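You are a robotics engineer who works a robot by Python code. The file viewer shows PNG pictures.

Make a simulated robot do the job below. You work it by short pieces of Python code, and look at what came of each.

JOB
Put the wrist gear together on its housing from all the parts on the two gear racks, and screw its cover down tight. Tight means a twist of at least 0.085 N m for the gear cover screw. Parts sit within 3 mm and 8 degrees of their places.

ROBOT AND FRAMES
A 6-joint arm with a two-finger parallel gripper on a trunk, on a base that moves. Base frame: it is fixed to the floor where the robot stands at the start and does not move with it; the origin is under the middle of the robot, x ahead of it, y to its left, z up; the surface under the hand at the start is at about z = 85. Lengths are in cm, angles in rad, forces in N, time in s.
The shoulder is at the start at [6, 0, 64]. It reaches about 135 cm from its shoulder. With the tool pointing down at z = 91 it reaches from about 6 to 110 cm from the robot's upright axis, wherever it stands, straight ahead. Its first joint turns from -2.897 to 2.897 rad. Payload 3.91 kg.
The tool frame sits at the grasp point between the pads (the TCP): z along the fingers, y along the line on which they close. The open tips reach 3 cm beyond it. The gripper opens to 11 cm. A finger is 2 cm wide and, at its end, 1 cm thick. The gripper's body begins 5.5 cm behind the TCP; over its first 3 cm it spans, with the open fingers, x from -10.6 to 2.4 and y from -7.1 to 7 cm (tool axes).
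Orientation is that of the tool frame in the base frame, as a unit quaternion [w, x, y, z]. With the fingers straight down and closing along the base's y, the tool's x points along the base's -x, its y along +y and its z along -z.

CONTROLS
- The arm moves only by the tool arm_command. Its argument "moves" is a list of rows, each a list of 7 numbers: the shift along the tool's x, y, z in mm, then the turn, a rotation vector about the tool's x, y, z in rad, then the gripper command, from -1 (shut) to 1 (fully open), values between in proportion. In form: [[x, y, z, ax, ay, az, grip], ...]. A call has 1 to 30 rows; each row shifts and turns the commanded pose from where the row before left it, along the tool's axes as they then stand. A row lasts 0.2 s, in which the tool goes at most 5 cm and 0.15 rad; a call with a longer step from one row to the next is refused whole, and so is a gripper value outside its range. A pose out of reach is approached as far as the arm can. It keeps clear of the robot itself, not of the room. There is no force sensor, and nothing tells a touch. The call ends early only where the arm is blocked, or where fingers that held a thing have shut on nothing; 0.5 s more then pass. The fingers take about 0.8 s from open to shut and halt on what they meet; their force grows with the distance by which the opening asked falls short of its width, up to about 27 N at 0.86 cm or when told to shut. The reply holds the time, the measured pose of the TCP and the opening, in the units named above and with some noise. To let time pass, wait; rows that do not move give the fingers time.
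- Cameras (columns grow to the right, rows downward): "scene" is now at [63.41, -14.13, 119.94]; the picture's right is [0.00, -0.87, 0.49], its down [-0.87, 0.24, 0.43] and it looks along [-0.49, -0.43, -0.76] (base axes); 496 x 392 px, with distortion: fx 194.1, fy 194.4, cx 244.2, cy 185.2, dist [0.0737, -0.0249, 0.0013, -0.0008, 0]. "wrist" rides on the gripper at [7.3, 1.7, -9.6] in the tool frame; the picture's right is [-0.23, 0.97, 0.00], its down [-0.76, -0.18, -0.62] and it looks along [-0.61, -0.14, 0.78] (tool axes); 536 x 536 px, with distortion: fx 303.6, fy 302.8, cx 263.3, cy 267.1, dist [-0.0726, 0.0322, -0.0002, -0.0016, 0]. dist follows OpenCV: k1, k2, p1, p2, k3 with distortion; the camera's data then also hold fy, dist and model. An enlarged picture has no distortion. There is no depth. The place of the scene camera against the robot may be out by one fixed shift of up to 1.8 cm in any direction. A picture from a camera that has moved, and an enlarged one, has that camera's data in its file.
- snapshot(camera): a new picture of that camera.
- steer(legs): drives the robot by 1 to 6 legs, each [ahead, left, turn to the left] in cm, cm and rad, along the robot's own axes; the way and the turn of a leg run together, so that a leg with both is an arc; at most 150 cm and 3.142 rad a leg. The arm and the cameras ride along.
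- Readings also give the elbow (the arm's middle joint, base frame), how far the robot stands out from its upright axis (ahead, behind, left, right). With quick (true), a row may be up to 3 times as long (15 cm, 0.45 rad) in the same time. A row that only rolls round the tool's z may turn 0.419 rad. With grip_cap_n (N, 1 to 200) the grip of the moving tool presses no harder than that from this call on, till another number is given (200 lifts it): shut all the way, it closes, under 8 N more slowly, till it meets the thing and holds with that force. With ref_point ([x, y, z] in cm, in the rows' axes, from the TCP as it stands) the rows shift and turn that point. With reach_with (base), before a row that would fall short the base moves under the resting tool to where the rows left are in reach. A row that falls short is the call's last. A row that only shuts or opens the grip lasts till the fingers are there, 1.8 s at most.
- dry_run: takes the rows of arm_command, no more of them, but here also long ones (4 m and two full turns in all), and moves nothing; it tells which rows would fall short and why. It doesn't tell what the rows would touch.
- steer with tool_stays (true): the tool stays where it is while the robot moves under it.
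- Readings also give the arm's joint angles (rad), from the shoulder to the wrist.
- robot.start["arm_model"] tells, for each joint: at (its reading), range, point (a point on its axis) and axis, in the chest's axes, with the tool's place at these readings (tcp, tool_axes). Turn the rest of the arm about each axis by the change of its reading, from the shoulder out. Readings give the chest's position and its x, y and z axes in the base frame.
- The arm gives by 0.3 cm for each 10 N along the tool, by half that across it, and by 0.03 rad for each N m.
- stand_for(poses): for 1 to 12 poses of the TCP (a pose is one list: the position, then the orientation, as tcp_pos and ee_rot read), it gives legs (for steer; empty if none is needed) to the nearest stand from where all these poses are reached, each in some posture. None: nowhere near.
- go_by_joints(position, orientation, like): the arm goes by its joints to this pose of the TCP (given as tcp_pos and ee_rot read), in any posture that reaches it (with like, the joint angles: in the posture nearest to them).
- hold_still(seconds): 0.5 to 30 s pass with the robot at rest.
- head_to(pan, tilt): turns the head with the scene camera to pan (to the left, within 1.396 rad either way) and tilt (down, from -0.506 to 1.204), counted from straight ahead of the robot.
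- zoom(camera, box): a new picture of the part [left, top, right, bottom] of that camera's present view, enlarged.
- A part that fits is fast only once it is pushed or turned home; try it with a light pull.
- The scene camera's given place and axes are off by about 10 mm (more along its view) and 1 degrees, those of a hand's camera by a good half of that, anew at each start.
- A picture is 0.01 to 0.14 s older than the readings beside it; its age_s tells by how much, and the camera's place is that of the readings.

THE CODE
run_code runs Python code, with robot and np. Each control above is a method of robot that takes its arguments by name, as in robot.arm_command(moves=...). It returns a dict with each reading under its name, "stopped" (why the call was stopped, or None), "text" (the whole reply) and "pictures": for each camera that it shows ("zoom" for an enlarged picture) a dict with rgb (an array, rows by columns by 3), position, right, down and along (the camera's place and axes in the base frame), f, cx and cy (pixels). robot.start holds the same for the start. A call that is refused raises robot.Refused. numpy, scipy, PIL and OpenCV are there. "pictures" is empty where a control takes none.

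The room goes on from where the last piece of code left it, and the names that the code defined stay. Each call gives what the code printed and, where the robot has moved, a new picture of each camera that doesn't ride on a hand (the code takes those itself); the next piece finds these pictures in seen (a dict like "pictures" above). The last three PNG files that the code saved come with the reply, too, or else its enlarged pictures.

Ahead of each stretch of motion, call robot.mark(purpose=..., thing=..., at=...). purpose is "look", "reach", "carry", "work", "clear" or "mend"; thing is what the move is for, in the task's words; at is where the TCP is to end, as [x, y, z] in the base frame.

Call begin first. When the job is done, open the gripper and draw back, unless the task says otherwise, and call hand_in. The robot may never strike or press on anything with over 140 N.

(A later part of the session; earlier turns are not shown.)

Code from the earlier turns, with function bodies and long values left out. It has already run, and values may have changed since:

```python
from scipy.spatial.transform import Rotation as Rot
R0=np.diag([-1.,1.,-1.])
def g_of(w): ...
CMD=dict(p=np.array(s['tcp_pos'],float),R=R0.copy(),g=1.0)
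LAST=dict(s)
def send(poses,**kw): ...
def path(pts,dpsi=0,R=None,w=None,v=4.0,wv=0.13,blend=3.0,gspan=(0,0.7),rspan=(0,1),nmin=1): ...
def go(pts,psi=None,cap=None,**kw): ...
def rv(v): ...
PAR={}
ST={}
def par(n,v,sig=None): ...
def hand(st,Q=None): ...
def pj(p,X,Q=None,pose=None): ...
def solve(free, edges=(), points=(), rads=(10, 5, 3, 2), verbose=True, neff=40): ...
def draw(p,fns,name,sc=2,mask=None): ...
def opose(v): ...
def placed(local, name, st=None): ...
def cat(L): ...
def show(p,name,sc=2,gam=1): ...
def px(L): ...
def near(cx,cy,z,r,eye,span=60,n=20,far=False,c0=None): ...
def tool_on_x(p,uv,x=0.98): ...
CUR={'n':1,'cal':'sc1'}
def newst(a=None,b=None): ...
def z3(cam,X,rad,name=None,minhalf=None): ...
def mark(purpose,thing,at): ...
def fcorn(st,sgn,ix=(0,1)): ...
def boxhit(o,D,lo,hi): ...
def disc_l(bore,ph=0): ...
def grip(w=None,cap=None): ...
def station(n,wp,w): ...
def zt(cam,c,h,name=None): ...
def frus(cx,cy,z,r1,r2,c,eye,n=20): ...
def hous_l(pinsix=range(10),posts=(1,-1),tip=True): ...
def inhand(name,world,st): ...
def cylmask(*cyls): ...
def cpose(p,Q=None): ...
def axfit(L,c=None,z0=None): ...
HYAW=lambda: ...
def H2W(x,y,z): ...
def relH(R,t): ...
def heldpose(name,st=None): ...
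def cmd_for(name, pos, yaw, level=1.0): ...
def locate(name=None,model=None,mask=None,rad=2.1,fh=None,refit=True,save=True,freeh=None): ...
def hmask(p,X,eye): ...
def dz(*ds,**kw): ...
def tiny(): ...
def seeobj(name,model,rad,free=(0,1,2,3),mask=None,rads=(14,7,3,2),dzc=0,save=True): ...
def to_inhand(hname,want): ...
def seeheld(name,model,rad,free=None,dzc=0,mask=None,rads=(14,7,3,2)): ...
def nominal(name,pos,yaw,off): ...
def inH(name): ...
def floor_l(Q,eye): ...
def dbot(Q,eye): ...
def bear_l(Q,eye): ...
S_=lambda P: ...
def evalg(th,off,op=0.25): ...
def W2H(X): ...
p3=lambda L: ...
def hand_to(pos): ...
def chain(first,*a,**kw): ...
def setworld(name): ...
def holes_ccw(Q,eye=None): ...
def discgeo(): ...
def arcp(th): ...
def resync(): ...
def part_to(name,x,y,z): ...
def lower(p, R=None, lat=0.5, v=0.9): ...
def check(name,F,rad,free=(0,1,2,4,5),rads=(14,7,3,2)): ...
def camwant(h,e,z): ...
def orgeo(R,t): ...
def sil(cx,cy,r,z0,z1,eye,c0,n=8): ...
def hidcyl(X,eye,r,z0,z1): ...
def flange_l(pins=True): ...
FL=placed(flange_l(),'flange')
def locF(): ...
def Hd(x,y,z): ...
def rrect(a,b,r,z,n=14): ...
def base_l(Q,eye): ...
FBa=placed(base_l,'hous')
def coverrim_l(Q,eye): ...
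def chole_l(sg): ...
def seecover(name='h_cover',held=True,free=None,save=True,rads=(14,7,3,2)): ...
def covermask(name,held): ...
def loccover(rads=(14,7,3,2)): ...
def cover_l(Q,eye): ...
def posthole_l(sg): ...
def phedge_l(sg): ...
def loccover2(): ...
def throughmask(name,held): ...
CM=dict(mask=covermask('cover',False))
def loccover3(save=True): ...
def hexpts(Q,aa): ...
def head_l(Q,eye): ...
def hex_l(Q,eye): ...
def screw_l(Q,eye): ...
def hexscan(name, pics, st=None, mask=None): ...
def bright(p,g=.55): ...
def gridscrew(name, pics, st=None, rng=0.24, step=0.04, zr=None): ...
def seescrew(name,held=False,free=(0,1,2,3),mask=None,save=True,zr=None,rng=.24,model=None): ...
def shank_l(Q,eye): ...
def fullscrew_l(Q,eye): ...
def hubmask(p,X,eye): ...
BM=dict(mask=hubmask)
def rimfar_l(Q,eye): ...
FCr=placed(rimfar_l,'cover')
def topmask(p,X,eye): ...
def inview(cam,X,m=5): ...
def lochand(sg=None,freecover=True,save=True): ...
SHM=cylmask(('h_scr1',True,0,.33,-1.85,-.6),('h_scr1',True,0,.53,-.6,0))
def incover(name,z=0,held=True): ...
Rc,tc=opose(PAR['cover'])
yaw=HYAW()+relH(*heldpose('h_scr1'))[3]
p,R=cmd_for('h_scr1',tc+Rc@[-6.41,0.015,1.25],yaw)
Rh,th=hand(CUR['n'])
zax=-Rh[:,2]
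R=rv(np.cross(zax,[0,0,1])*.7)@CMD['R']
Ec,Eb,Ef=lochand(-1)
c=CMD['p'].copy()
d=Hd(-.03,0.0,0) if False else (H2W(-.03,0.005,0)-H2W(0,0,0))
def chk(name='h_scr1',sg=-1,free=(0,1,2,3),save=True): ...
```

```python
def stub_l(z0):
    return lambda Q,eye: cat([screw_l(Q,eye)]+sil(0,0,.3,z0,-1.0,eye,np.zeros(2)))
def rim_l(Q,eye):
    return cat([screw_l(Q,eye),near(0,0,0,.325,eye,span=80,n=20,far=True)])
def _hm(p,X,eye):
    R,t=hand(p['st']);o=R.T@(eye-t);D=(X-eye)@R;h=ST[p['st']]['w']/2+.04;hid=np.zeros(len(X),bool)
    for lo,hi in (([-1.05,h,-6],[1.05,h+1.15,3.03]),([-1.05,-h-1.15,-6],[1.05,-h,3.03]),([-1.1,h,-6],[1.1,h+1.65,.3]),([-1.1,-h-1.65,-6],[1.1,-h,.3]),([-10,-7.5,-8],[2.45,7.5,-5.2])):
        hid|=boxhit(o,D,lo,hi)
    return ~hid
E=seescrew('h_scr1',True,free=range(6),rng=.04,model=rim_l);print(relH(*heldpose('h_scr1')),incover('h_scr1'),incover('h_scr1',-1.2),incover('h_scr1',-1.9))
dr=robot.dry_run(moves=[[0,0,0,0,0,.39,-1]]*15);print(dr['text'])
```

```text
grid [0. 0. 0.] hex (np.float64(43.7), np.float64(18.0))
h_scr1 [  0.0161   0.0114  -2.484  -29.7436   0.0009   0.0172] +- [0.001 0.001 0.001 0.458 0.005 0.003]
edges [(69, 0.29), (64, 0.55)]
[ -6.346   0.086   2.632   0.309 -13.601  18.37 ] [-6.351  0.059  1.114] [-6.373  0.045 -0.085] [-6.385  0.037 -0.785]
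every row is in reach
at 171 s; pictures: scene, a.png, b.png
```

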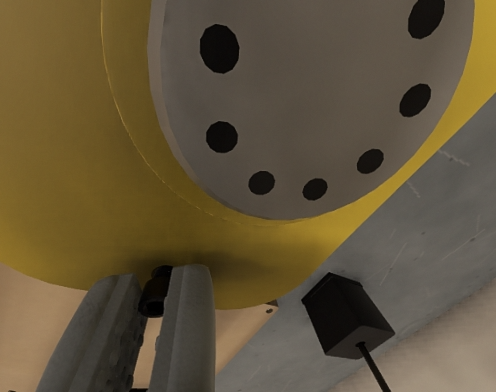

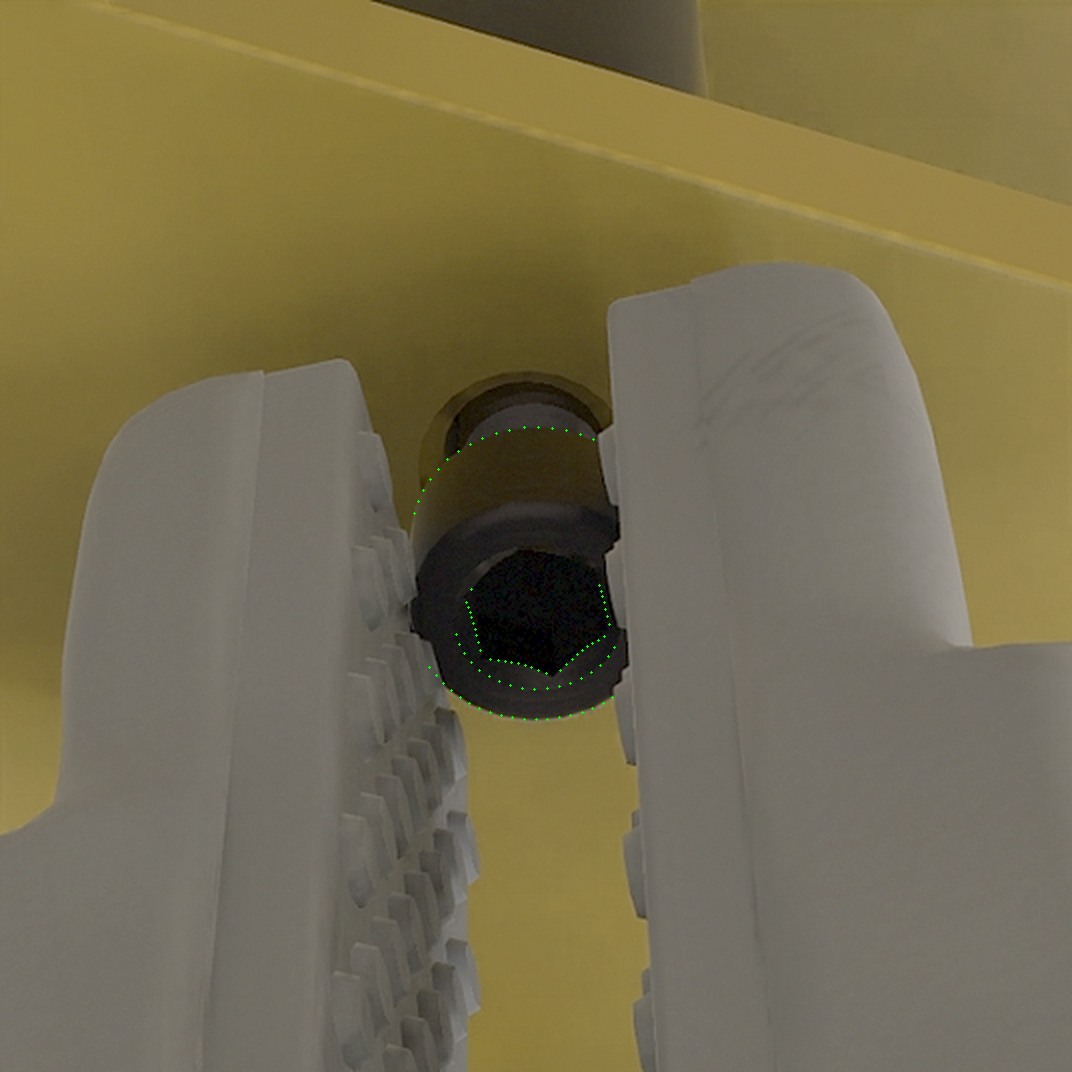

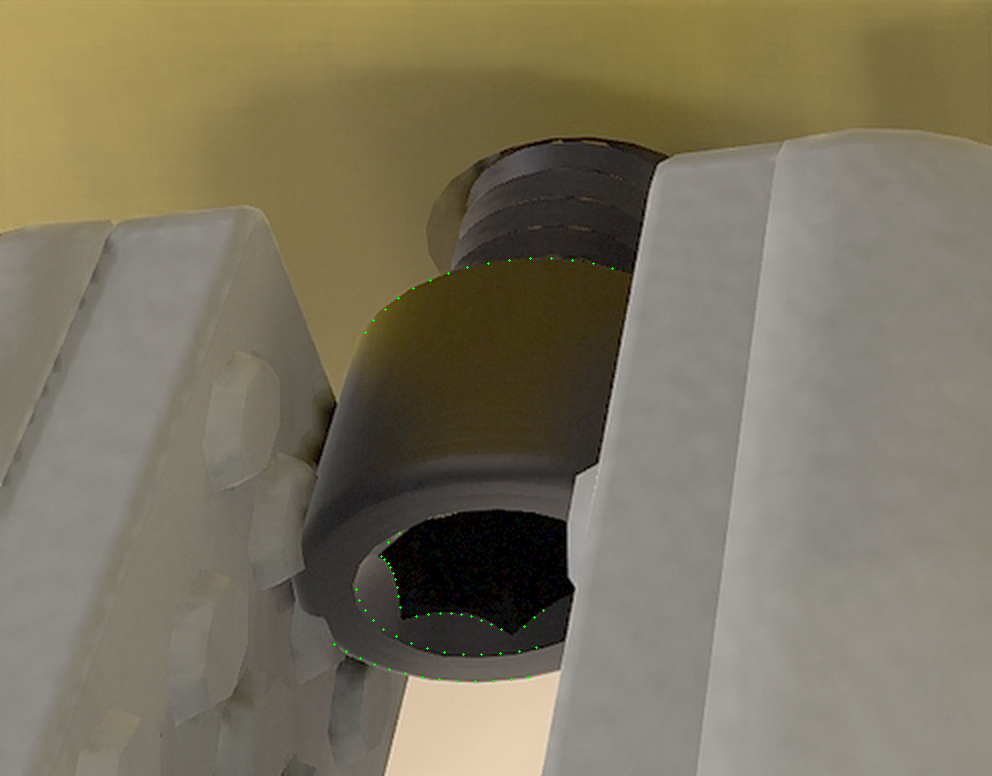

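```python
def rollposes(deg,dp=(0,0,0),first=(0,0,0),g=None,step=.41):
    # deg>0: clockwise seen from above
    a=np.radians(deg);n=int(np.ceil(abs(a)/step+.8));w=np.ones(n);w[0]=w[-1]=.6 if n>2 else 1;f=np.cumsum(w)/w.sum()
    return [(CMD['p']+np.array(first)+np.array(dp)*x,CMD['R']@rv([0,0,a*x]),CMD['g'] if g is None else g) for x in f]
HV=lambda x,y,z=0: H2W(x,y,z)-H2W(0,0,0)
mark('work','first cover screw',CMD['p'])
poses=rollposes(330,dp=(0,0,-.06),first=HV(-.035,-.035,.13))
try: send(poses)
except robot.Refused as e: print('refused',e)
r=chk()
```

```text
t 174.9 tcp [ 40.56 -54.18  96.05] psi 138.06 w 0.84 err [0.15  0.094 0.213] rot err [0.006 0.006 0.001] stopped None j [1.004, 0.084, 0.0, 1.677, -0.005, 1.388, 2.871]
station 80 hand [ 40.482 -53.991  96.012] -cmd [0.072 0.284 0.175] rot-cmd [5.3 7.2 0.5]
grid [0. 0. 0.] hex (np.float64(39.6), np.float64(16.8))
h_scr1 [  0.0209   0.002   -2.4769 -29.4044   0.0009   0.0172] +- [0.001 0.001 0.001 0.444]
edges [(68, 0.25), (44, 0.48)]
hand [ 40.481 -53.948  96.153] -cmd [0.071 0.326 0.316] rot-cmd [4.3 6.6 2.5] in housing [-6.374  0.014  5.019 60.367 10.154 -1.389]
cover in housing [-0.016  0.01   1.516 -0.032 -2.096  0.185]
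screw [-6.362  0.058  2.542 30.966 -4.368  7.854] [-6.347  0.042  1.025]
at 175 s; pictures: scene, a.png, b.png
```

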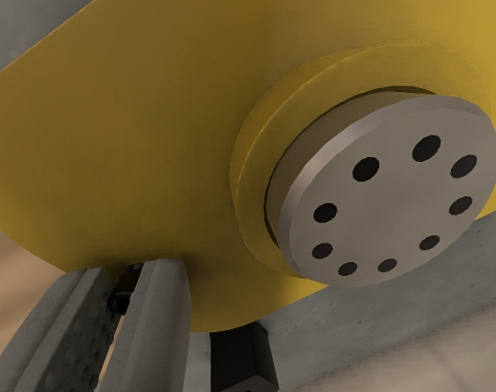

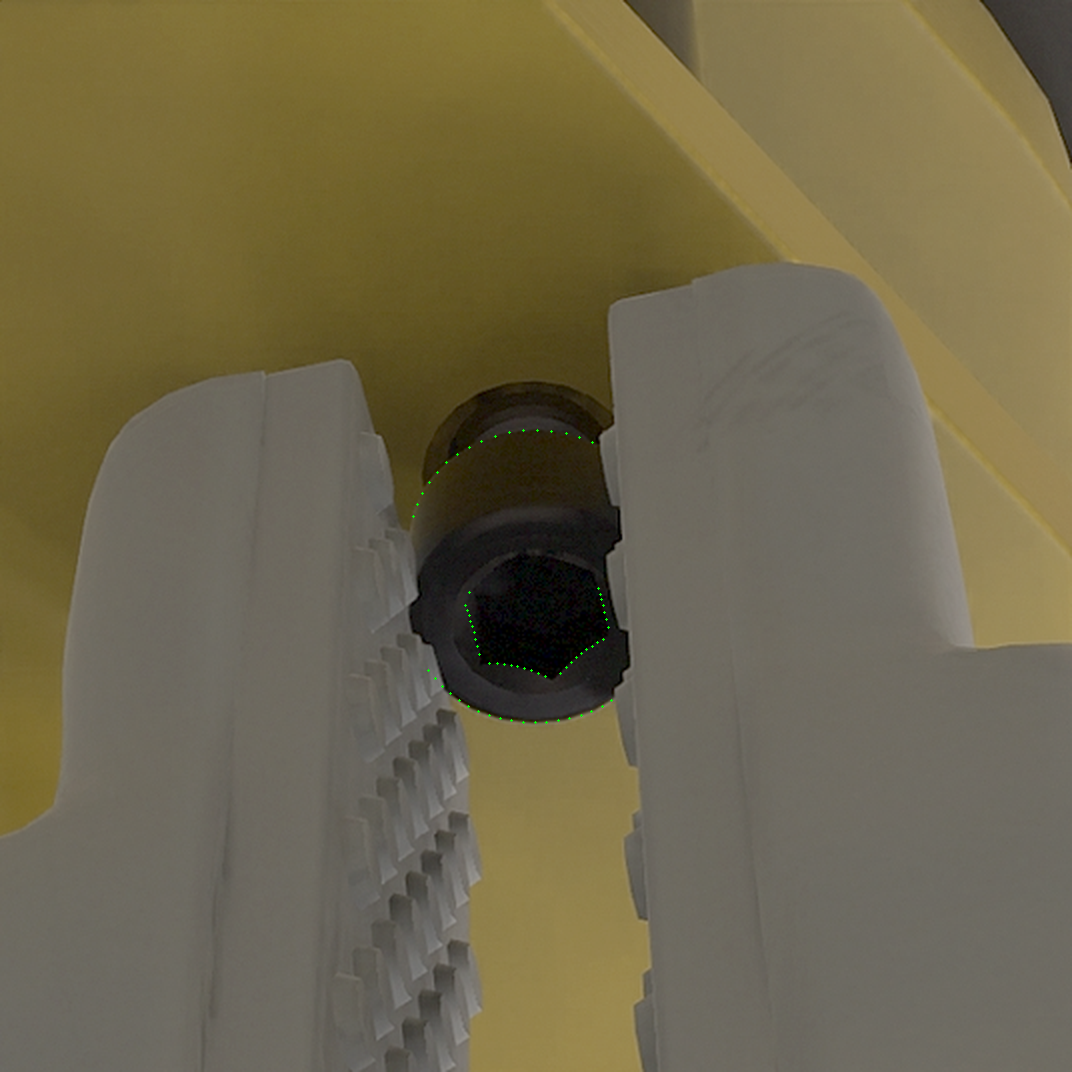

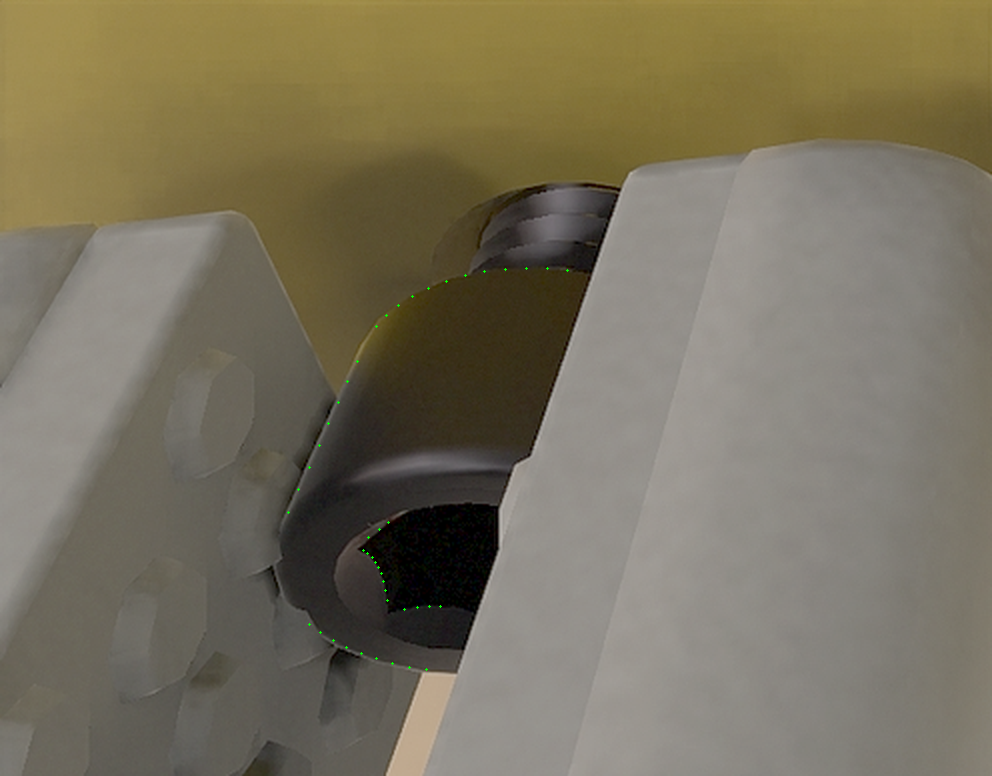

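```python
def windback(up=0.0,deg=330,dp=(0,0,0)):
    p=CMD['p']+[0,0,up];g=g_of(1.8)
    first=[(p,CMD['R'],CMD['g'])] if abs(up)>.04 else []
    q=p if first else CMD['p'].copy()
    send(first+[(q,CMD['R'],g)]+rollposes(-deg,dp=dp,first=(0,0,up),g=g))
def chkfree(name='scr1',sg=-1,free=(0,1,2,3),save=True):
    global SHM
    SHM=cylmask((name,False,0,.33,-1.85,-.6),(name,False,0,.55,-.6,0))
    newst();lochand(sg,save=False);E=seescrew(name,False,free=free,rng=.12,save=save,model=rim_l);r=inH(name);print('in cover',incover(name,0,False));return r
def toworld(h,name):
    R,t=heldpose(h);par(name,[*t,np.degrees(np.arctan2(R[1,0],R[0,0])),0,0])
toworld('h_scr1','scr1');windback(.17);r=chkfree(free=range(6))
```

```text
t 179.1 tcp [ 40.41 -54.12  96.28] psi 107.98 w 1.84 err [0.    0.154 0.273] rot err [ 0.002 -0.004 -0.   ] stopped None j [1.005, 0.08, 0.0, 1.679, 0.002, 1.379, -2.89]
station 81 hand [ 40.436 -54.079  96.296] -cmd [0.026 0.195 0.289] rot-cmd [-1.  -3.9  0.5]
hand [ 40.465 -54.02   96.286] -cmd [0.055 0.254 0.279] rot-cmd [-4.  -7.9  3.7] in housing [-6.448  0.015  5.152 30.433 -5.795  3.557]
cover in housing [-0.019  0.067  1.516  0.491 -2.096  0.185]
grid [0. 0. 0.] hex (np.float64(46.6), np.float64(18.5))
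scr1 [ 40.4258 -53.9346  93.6812 109.0398  -0.0214  -0.0055] +- [0.001 0.002 0.001 0.5   0.004 0.004]
edges [(106, 0.33), (123, 0.38)]
in hand [ 0.109  0.018 -2.604  0.834  0.005  0.016]
scr1 in housing [-6.372  0.071  2.547 31.264 -9.939 19.707]
in cover [-6.354  0.056  1.03 ]
at 179 s; pictures: scene, a.png, b.png
```

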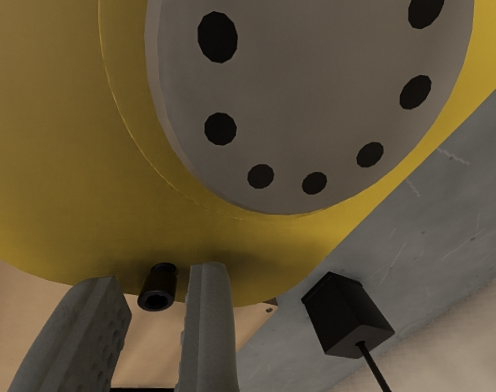

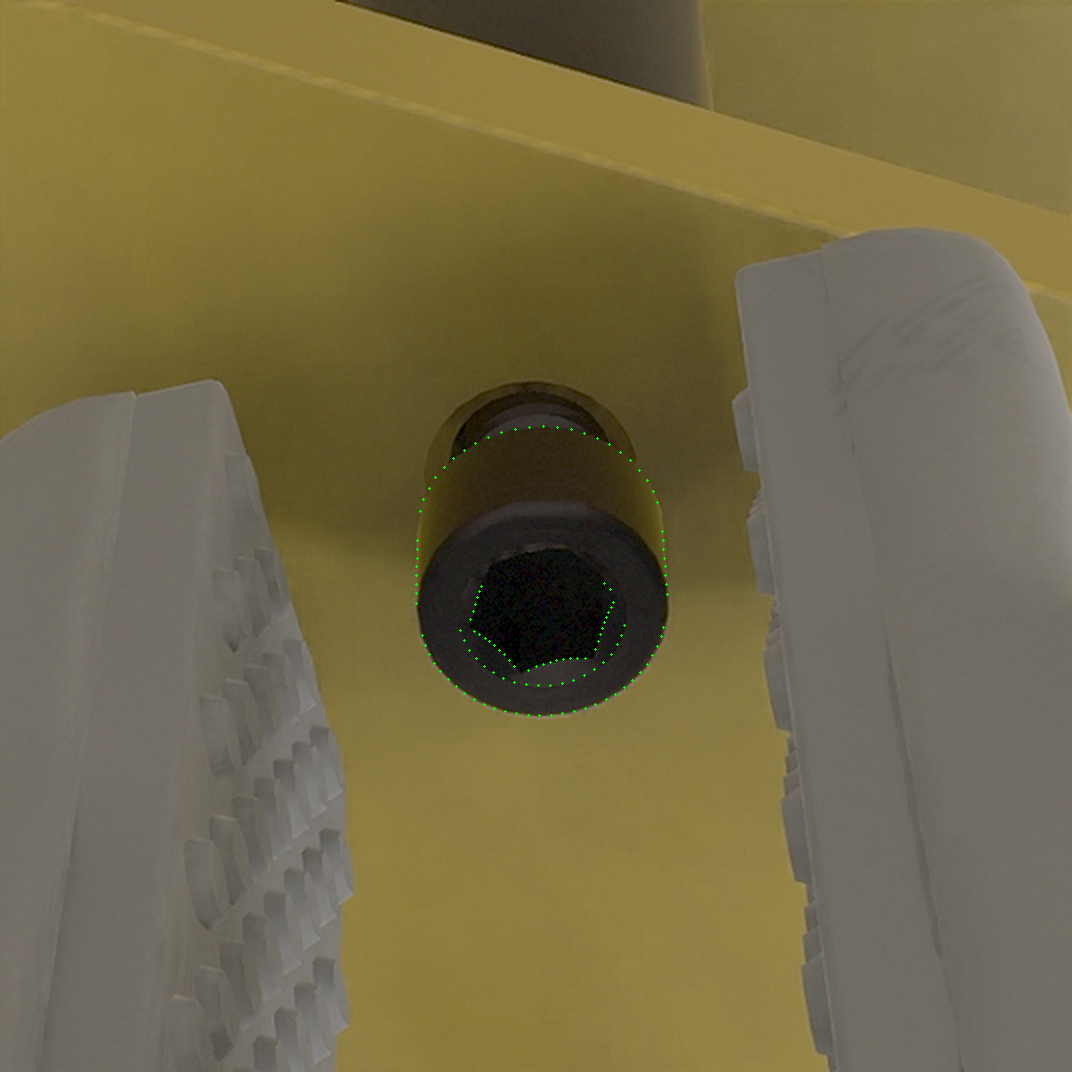

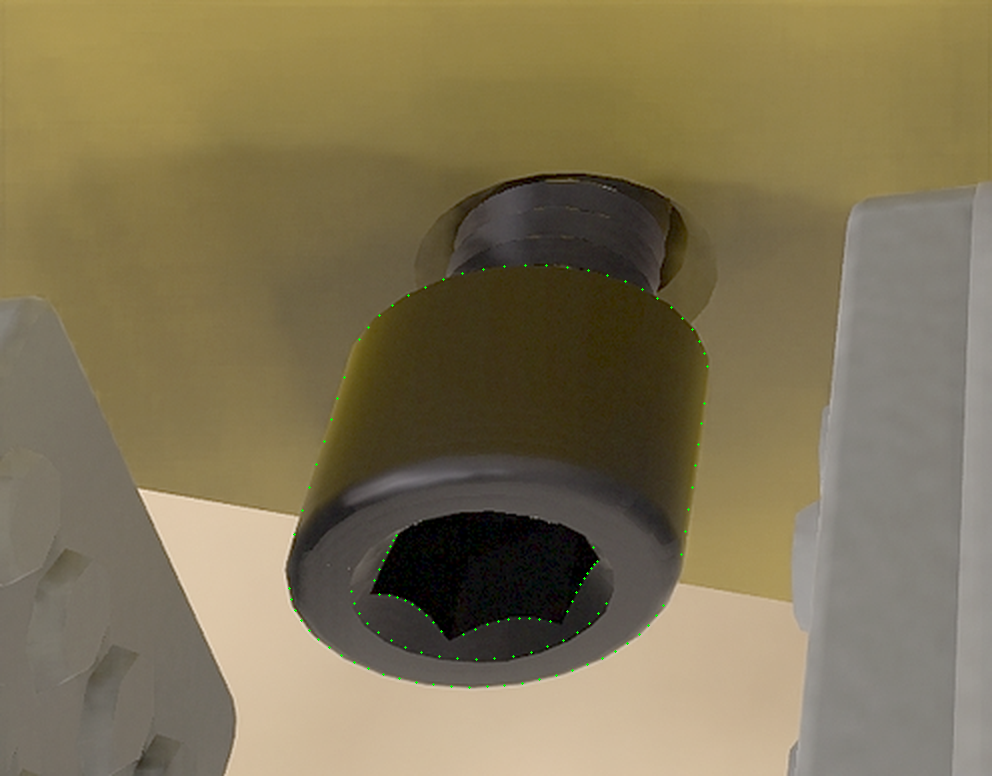

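```python
def stroke(name,deg=330,want=(0,0,-2.52),gain=(.7,.7,1)):
    h='h_'+name;Rh=hand(CUR['n'])[0]@R0;d=Rh@((PAR[h][:3]-np.array(want))*np.array(gain));assert np.linalg.norm(d)<.4,d
    p=CMD['p']+d;first=[(p,CMD['R'],g_of(1.5))] if np.linalg.norm(d)>.04 else [];d=d if first else np.zeros(3)
    send(first+[(CMD['p']+d,CMD['R'],-1.0)]+rollposes(deg,dp=(0,0,-deg/3600),first=d,g=-1.0))
    PAR[name][2]-=deg/3600;PAR[name][3]-=deg-360
PAR['scr1'][4:]=0
for i in range(2):
    stroke('scr1')
    if LAST['stopped']: break
    windback(0);r=chkfree(free=range(6));PAR['scr1'][4:]=0
```

```text
t 183.3 tcp [ 40.5  -54.17  95.99] psi 137.65 w 0.88 err [0.126 0.036 0.159] rot err [-0.001 -0.002 -0.006] stopped None j [1.005, 0.079, 0.0, 1.682, 0.0, 1.377, 2.876]
t 187.4 tcp [ 40.63 -54.18  96.02] psi 107.82 w 1.77 err [0.256 0.026 0.189] rot err [ 0.002 -0.004 -0.003] stopped None j [1.005, 0.079, 0.0, 1.686, 0.002, 1.374, -2.889]
station 82 hand [ 40.566 -53.866  95.946] -cmd [0.192 0.34  0.115] rot-cmd [ 0.3 -3.7 -1.1]
hand [ 40.486 -53.873  95.951] -cmd [0.112 0.333 0.12 ] rot-cmd [-3.3 -6.9 -2.2] in housing [-6.299  0.025  4.817 30.097 -4.613  3.155]
cover in housing [ 0.012  0.024  1.516  0.078 -2.096  0.185]
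grid [0.   0.04 0.  ] hex (np.float64(48.6), np.float64(18.2))
scr1 [ 40.4377 -53.9021  93.5897 139.617   -0.0253   0.0026] +- [0.001 0.001 0.001 0.505 0.004 0.003]
edges [(110, 0.35), (121, 0.46)]
in hand [-0.001  0.061 -2.361 31.751  0.013  0.018]
scr1 in housing [-6.338  0.066  2.455 61.849 -2.818 25.294]
in cover [-6.35   0.049  0.938]
t 191.7 tcp [ 40.61 -54.22  95.99] psi 137.91 w 0.86 err [ 0.277 -0.001  0.092] rot err [ 0.003  0.003 -0.002] stopped None j [1.005, 0.08, 0.0, 1.684, -0.003, 1.379, 2.869]
t 195.8 tcp [ 40.38 -54.4   95.93] psi 107.82 w 1.85 err [ 0.047 -0.181  0.032] rot err [ 0.002 -0.004 -0.003] stopped None j [1.007, 0.08, 0.0, 1.684, 0.002, 1.375, -2.89]
station 83 hand [ 40.289 -54.098  96.032] -cmd [-0.044  0.121  0.135] rot-cmd [ 1.  -2.3 -2. ]
hand [ 40.392 -53.979  95.994] -cmd [0.059 0.24  0.097] rot-cmd [-2.8 -6.6 -3.9] in housing [-6.423  0.094  4.86  29.999 -4.201  2.715]
cover in housing [ 0.013  0.021  1.516  0.026 -2.096  0.185]
grid [0. 0. 0.] hex (np.float64(50.0), np.float64(21.3))
scr1 [ 40.431  -53.9003  93.4975 169.8978  -0.026   -0.0024] +- [0.001 0.002 0.001 0.497 0.004 0.003]
edges [(115, 0.29), (121, 0.4)]
in hand [ 0.075 -0.055 -2.497 62.126  0.008  0.021]
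scr1 in housing [-6.338  0.073  2.363 92.126 -7.877 24.896]
in cover [-6.35   0.053  0.846]
at 196 s; pictures: scene, a.png, b.png
```

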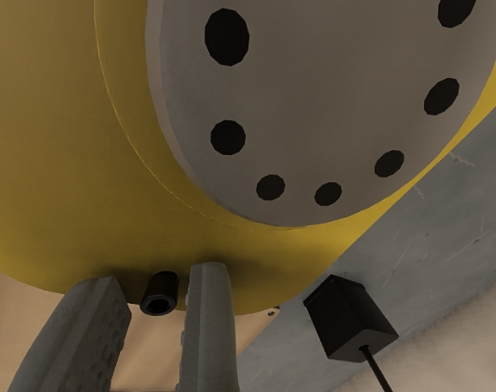

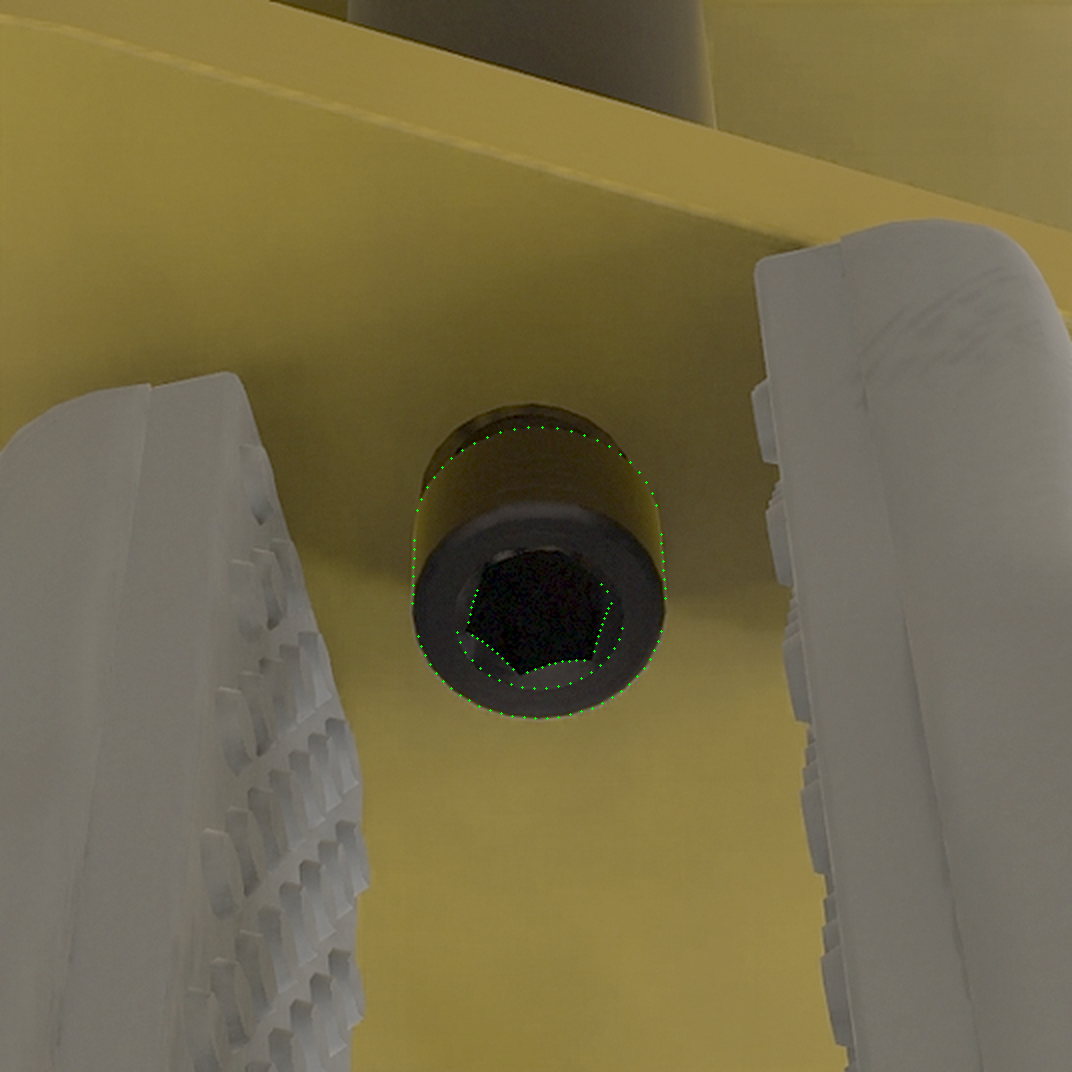

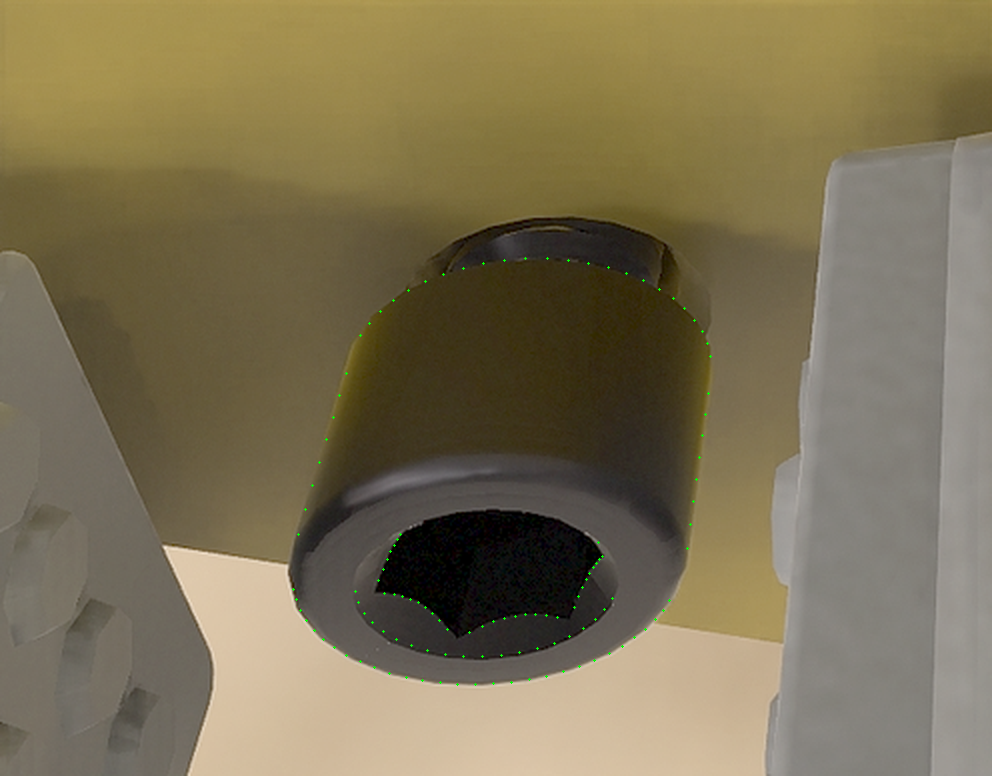

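```python
stroke('scr1',334,gain=(.5,.5,1))
if not LAST['stopped']:
    windback(0,337);r=chkfree(free=range(6));PAR['scr1'][4:]=0
    stroke('scr1',337,gain=(.5,.5,1))
    grip(1.8);r=chkfree(free=range(6))
show(CUR['wrist'],'c.png')
```

```text
t 200.4 tcp [ 40.54 -54.21  95.87] psi 133.74 w 0.91 err [ 0.192 -0.035  0.042] rot err [-0.    -0.    -0.005] stopped None j [1.005, 0.08, 0.0, 1.686, -0.002, 1.374, 2.941]
t 204.7 tcp [ 40.38 -54.11  95.92] psi 110.94 w 1.79 err [0.032 0.065 0.092] rot err [ 0.001 -0.003 -0.001] stopped None j [1.005, 0.079, 0.0, 1.686, 0.002, 1.374, -2.943]
station 84 hand [ 40.34  -54.072  95.975] -cmd [-0.008  0.103  0.147] rot-cmd [ 0.2 -3.6  0.9]
hand [ 40.404 -53.895  95.922] -cmd [0.056 0.28  0.094] rot-cmd [-2.5 -5.3 -3.3] in housing [-6.338  0.1    4.788 33.036 -2.882  2.662]
cover in housing [ 0.013  0.     1.516  0.097 -2.096  0.185]
grid [0. 0. 0.] hex (np.float64(50.4), np.float64(19.2))
scr1 [ 40.442  -53.9086  93.3979 197.1271  -0.0214  -0.0034] +- [0.001 0.002 0.001 0.536 0.004 0.004]
edges [(113, 0.35), (124, 0.34)]
in hand [-0.017 -0.028 -2.524 86.313  0.005  0.017]
scr1 in housing [ -6.343   0.06    2.264 119.348  -7.813  20.188]
in cover [-6.357  0.069  0.746]
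t 209.2 tcp [ 40.34 -54.23  95.85] psi 133.59 w 0.84 err [-0.008 -0.055  0.115] rot err [ 0.001 -0.003 -0.007] stopped None j [1.005, 0.079, 0.0, 1.688, -0.002, 1.37, 2.948]
t 209.7 tcp [ 40.42 -54.09  95.79] psi 133.84 w 1.83 err [0.072 0.085 0.055] rot err [-0.    -0.    -0.003] stopped None j [1.005, 0.079, 0.0, 1.689, -0.002, 1.37, 2.941]
station 85 hand [ 40.388 -53.88   95.753] -cmd [0.04  0.295 0.019] rot-cmd [-1.1 -1.8 -1.3]
hand [ 40.39  -53.849  95.786] -cmd [0.042 0.326 0.052] rot-cmd [-2.1 -2.7 -2. ] in housing [-6.296  0.124  4.652 56.108 -0.249  2.804]
cover in housing [ 0.017  0.016  1.516 -0.153 -2.096  0.185]
grid [0. 0. 0.] hex (np.float64(58.9), np.float64(22.3))
scr1 [ 40.4345 -53.926   93.2934 220.2882  -0.0207  -0.0007] +- [0.001 0.001 0.001 0.514 0.004 0.004]
edges [(116, 0.36), (120, 0.35)]
in hand [-0.082  0.016 -2.493 86.398  0.012  0.014]
scr1 in housing [ -6.362   0.064   2.159 142.505  -5.036  20.086]
in cover [-6.379  0.03   0.642]
at 210 s; pictures: scene, a.png, b.png, c.png
```

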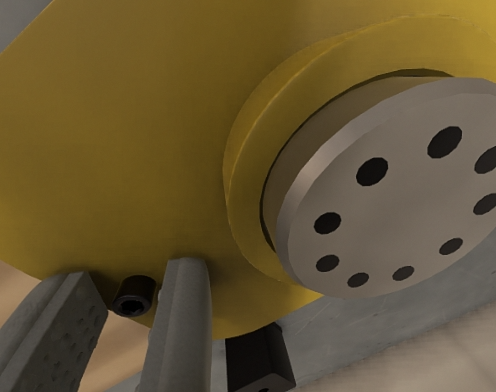

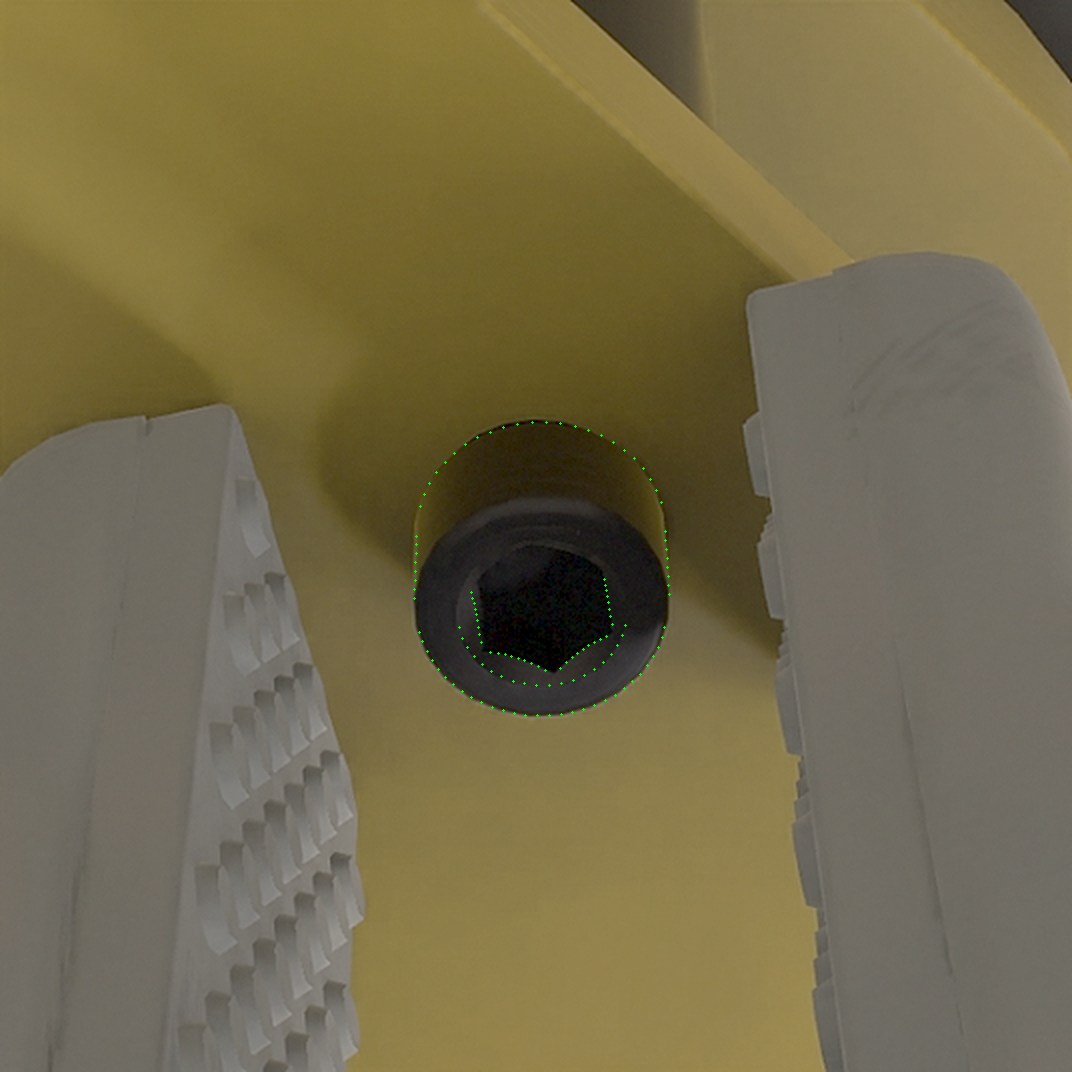

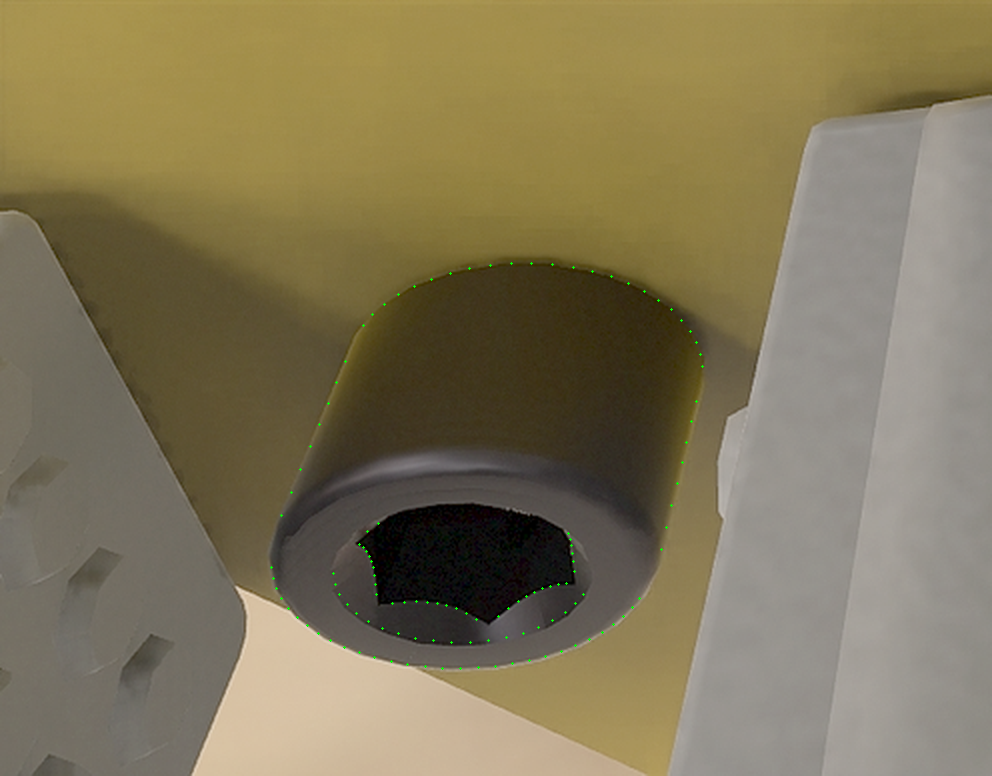

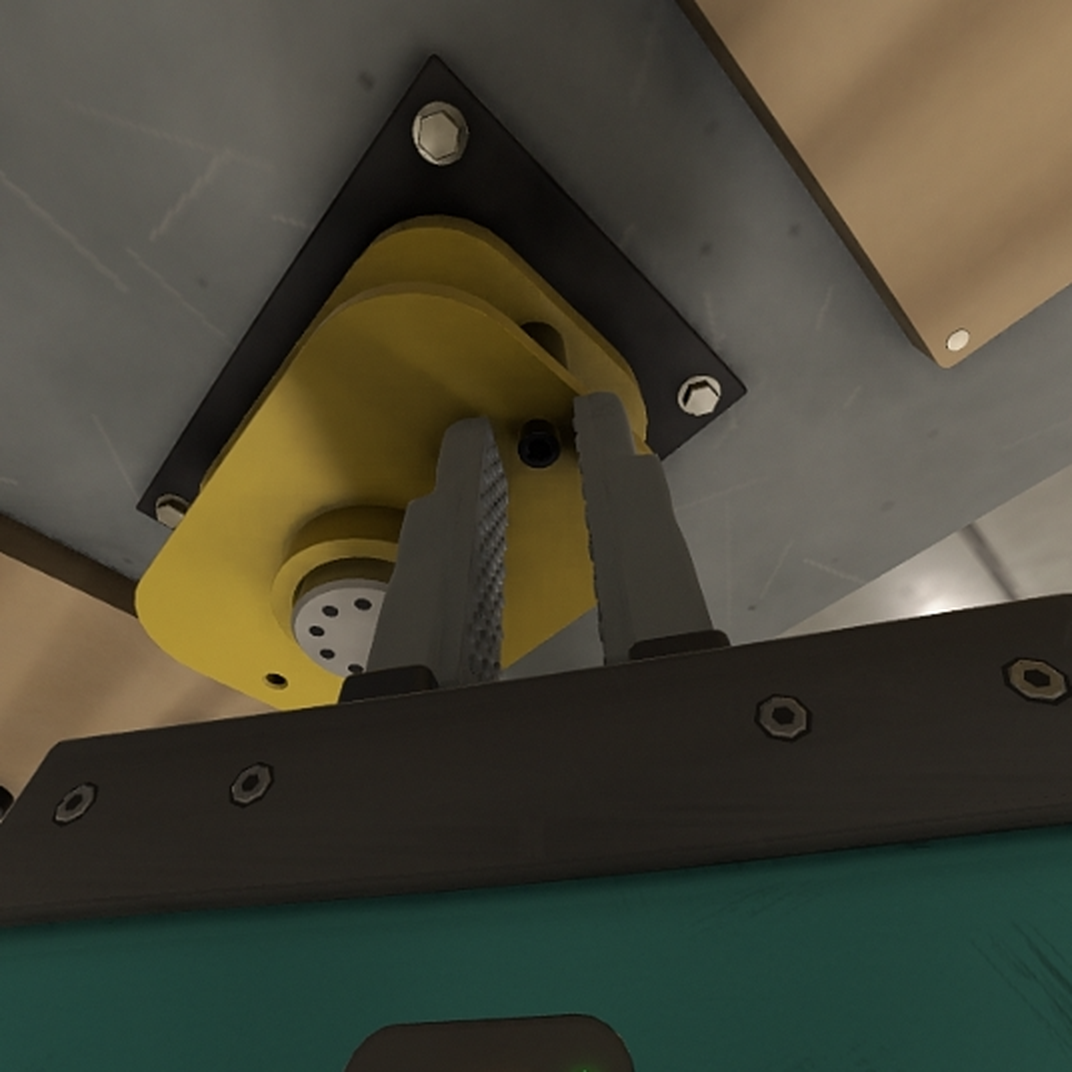

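```python
SCR1=PAR['scr1'].copy()
c=CMD['p'].copy();off=np.array([.15,.2,.1]);p=PAR['scr2'][:3]+[0,0,3.9]-off
mark('reach','second cover screw',p-[0,0,1.4])
go([c+[0,0,3.2],p+[0,0,6.0],p],R=CMD['R']@rv([0,0,-np.radians(170)]),w=2.2,v=3.6,wv=.3,blend=2.5,gspan=(.2,.7),rspan=(.07,.92))
print(PAR['scr2']);newst();E=seescrew('scr2',rng=.32,model=rim_l)
```

```text
Traceback (most recent call last):
  File "code119", line 4, in <module>
    go([c+[0,0,3.2],p+[0,0,6.0],p],R=CMD['R']@rv([0,0,-np.radians(170)]),w=2.2,v=3.6,wv=.3,blend=2.5,gspan=(.2,.7),rspan=(.07,.92))
    ~~^^^^^^^^^^^^^^^^^^^^^^^^^^^^^^^^^^^^^^^^^^^^^^^^^^^^^^^^^^^^^^^^^^^^^^^^^^^^^^^^^^^^^^^^^^^^^^^^^^^^^^^^^^^^^^^^^^^^^^^^^^^^^
  File "code8", line 49, in go
    return send(path(pts,**kw),**({} if cap is None else dict(grip_cap_n=cap)))
  File "code8", line 23, in send
    r=robot.arm_command(moves=rows_for(ch),**kw)
Refused: row 4 steps farther than a row can; nothing moved
at 210 s; pictures: scene
```

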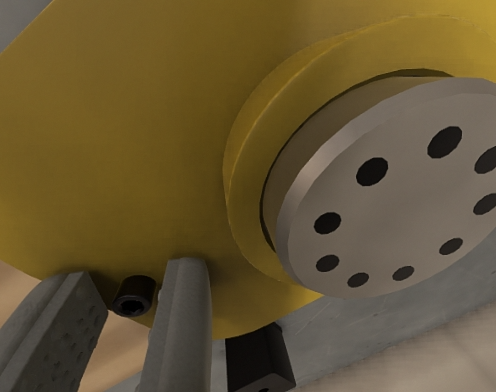

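```python
def goroll(pts,deg,w=None,v=3.6,blend=2.5,lead=1,tail=1,gspan=(.2,.7),Rfix=None,dry=False):
    # travel while rolling at an even rate; deg>0 clockwise seen from above
    a=np.radians(deg);m=int(np.ceil(abs(a)/.145));P=path(pts,w=w,v=v,blend=blend,gspan=gspan,nmin=m+lead+tail);n=len(P)
    f=np.clip((np.arange(1,n+1)-lead)/(n-lead-tail),0,1);fx=np.zeros(3) if Rfix is None else np.array(Rfix)
    P=[(q[0],rv(fx*x)@CMD['R']@rv([0,0,a*x]),q[2]) for q,x in zip(P,f)]
    return P if dry else send(P)
goroll([c+[0,0,3.2],p+[0,0,6.0],p],-170,w=2.2)
print(PAR['scr2']);newst();E=seescrew('scr2',rng=.32,model=rim_l)
```

```text
t 214.8 tcp [ 28.06 -85.29  91.55] psi -55.95 w 2.15 err [ 0.06  0.03 -0.09] rot err [-0.003 -0.001  0.001] stopped None j [1.318, 0.503, 0.0, 1.175, -0.002, 1.457, -0.342]
[ 28.15 -85.12  87.84   0.     0.     0.  ]
station 86 hand [ 28.033 -85.193  91.529] -cmd [ 0.033  0.127 -0.111] rot-cmd [-3.3  0.3  3.2]
grid [-0.12 -0.16 -0.  ] hex (np.float64(61.1), np.float64(22.1))
scr2 [ 28.0322 -85.2946  87.8574  17.8943   0.       0.    ] +- [0.001 0.001 0.001 0.517]
edges [(112, 0.27), (114, 0.27)]
in hand [ 0.078 -0.04  -3.672 73.713  0.005  0.001]
at 215 s; pictures: scene, a.png, b.png
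```

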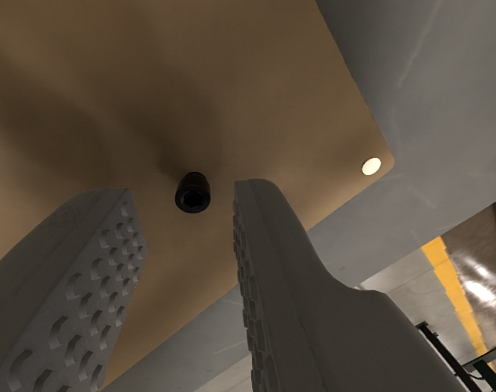

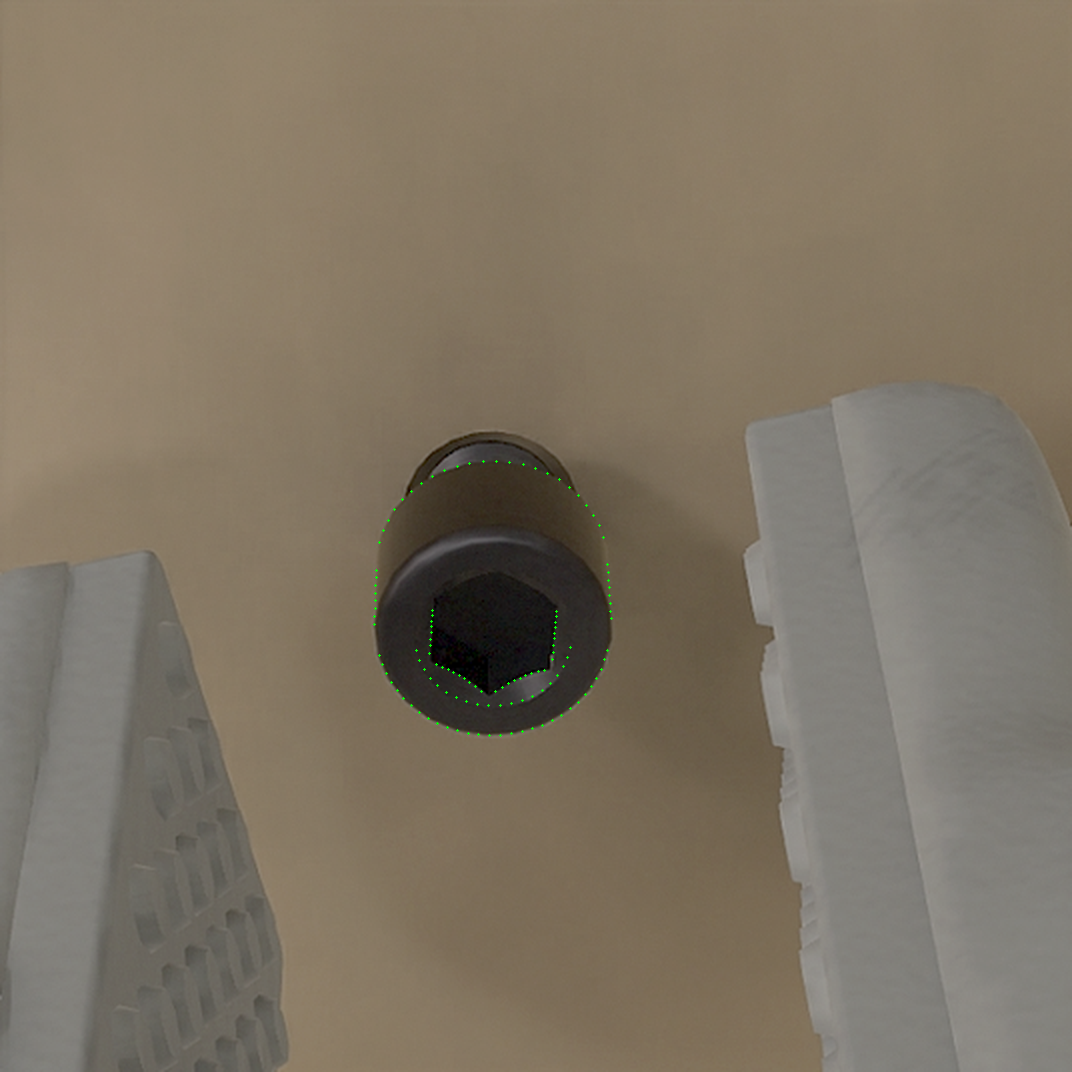

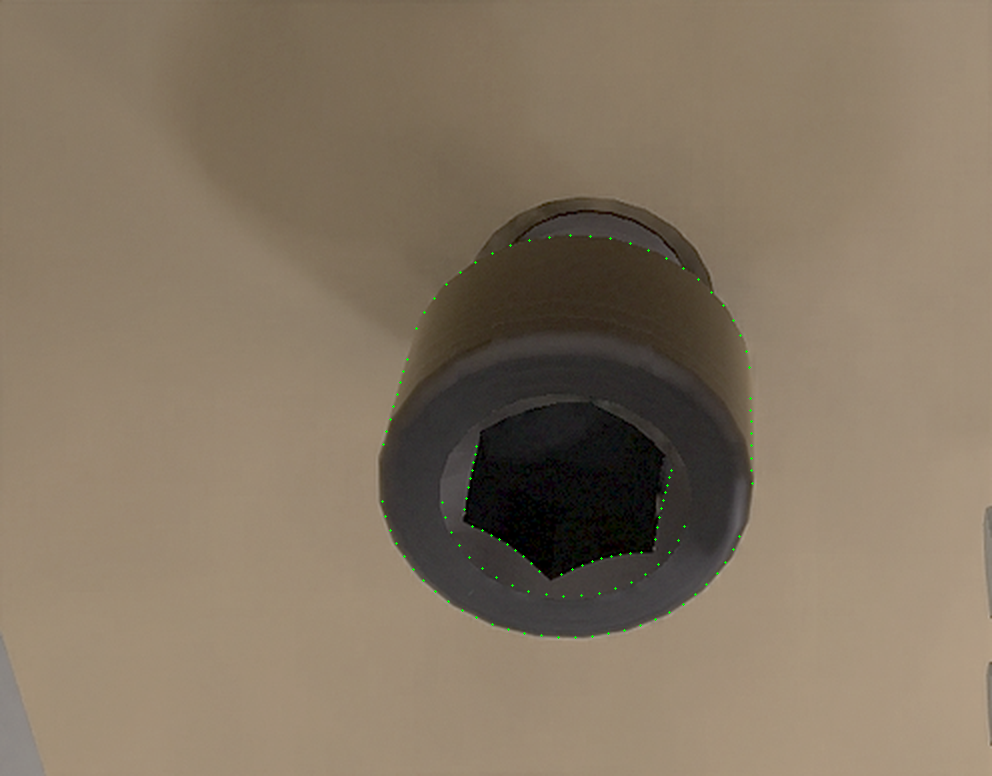

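```python
p=to_inhand('h_scr2',[0,0,-2.50]);print(p-CMD['p']);lower(p,v=1.2)
newst();E=seescrew('scr2',rng=.32,model=rim_l,save=False)
if np.abs(PAR['h_scr2'][:3]-[0,0,-2.54]).max()<.25:
    p=to_inhand('h_scr2',[0,0,-2.54]);p=CMD['p']+(p-CMD['p'])*[.7,.7,.8];send([(p,CMD['R'],g_of(1.7)),(p,CMD['R'],-1.0)])
    PAR['h_scr2'][:3]=[0,0,-2.5];newst();E=seescrew('h_scr2',True,free=range(6),model=rim_l)
```

```text
[ 0.007 -0.092 -1.172]
t 215.8 tcp [ 28.06 -85.41  90.39] psi -55.95 w 2.15 err [ 0.053  0.002 -0.078] rot err [-0.003 -0.001  0.001] stopped None j [1.318, 0.506, 0.0, 1.19, -0.002, 1.438, -0.342]
station 87 hand [ 28.18  -85.25   90.342] -cmd [ 0.173  0.162 -0.126] rot-cmd [-1.6 -1.4  1.8]
grid [ 0.08  0.12 -0.08] hex (np.float64(63.6), np.float64(21.7))
scr2 [ 28.1214 -85.188   87.789   18.1429   0.       0.    ] +- [0.001 0.001 0.001 0.514]
edges [(116, 0.44), (121, 0.33)]
in hand [-0.087 -0.007 -2.553 74.04   0.003  0.001]
t 216.8 tcp [ 28.02 -85.3   90.3 ] psi -55.95 w 0.88 err [ 0.051  0.064 -0.158] rot err [-0.002  0.001  0.001] stopped None j [1.318, 0.504, 0.0, 1.194, -0.003, 1.438, -0.34]
station 88 hand [ 28.007 -85.058  90.28 ] -cmd [ 0.038  0.306 -0.178] rot-cmd [-1.6 -0.5  2.6]
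grid [0. 0. 0.] hex (np.float64(37.2), np.float64(12.1))
h_scr2 [ 0.0008  0.0041 -2.4901 74.0074 -0.0005  0.0026] +- [0.002 0.001 0.001 0.434 0.005 0.008]
edges [(77, 0.4), (101, 0.35)]
at 217 s; pictures: scene, a.png, b.png
```

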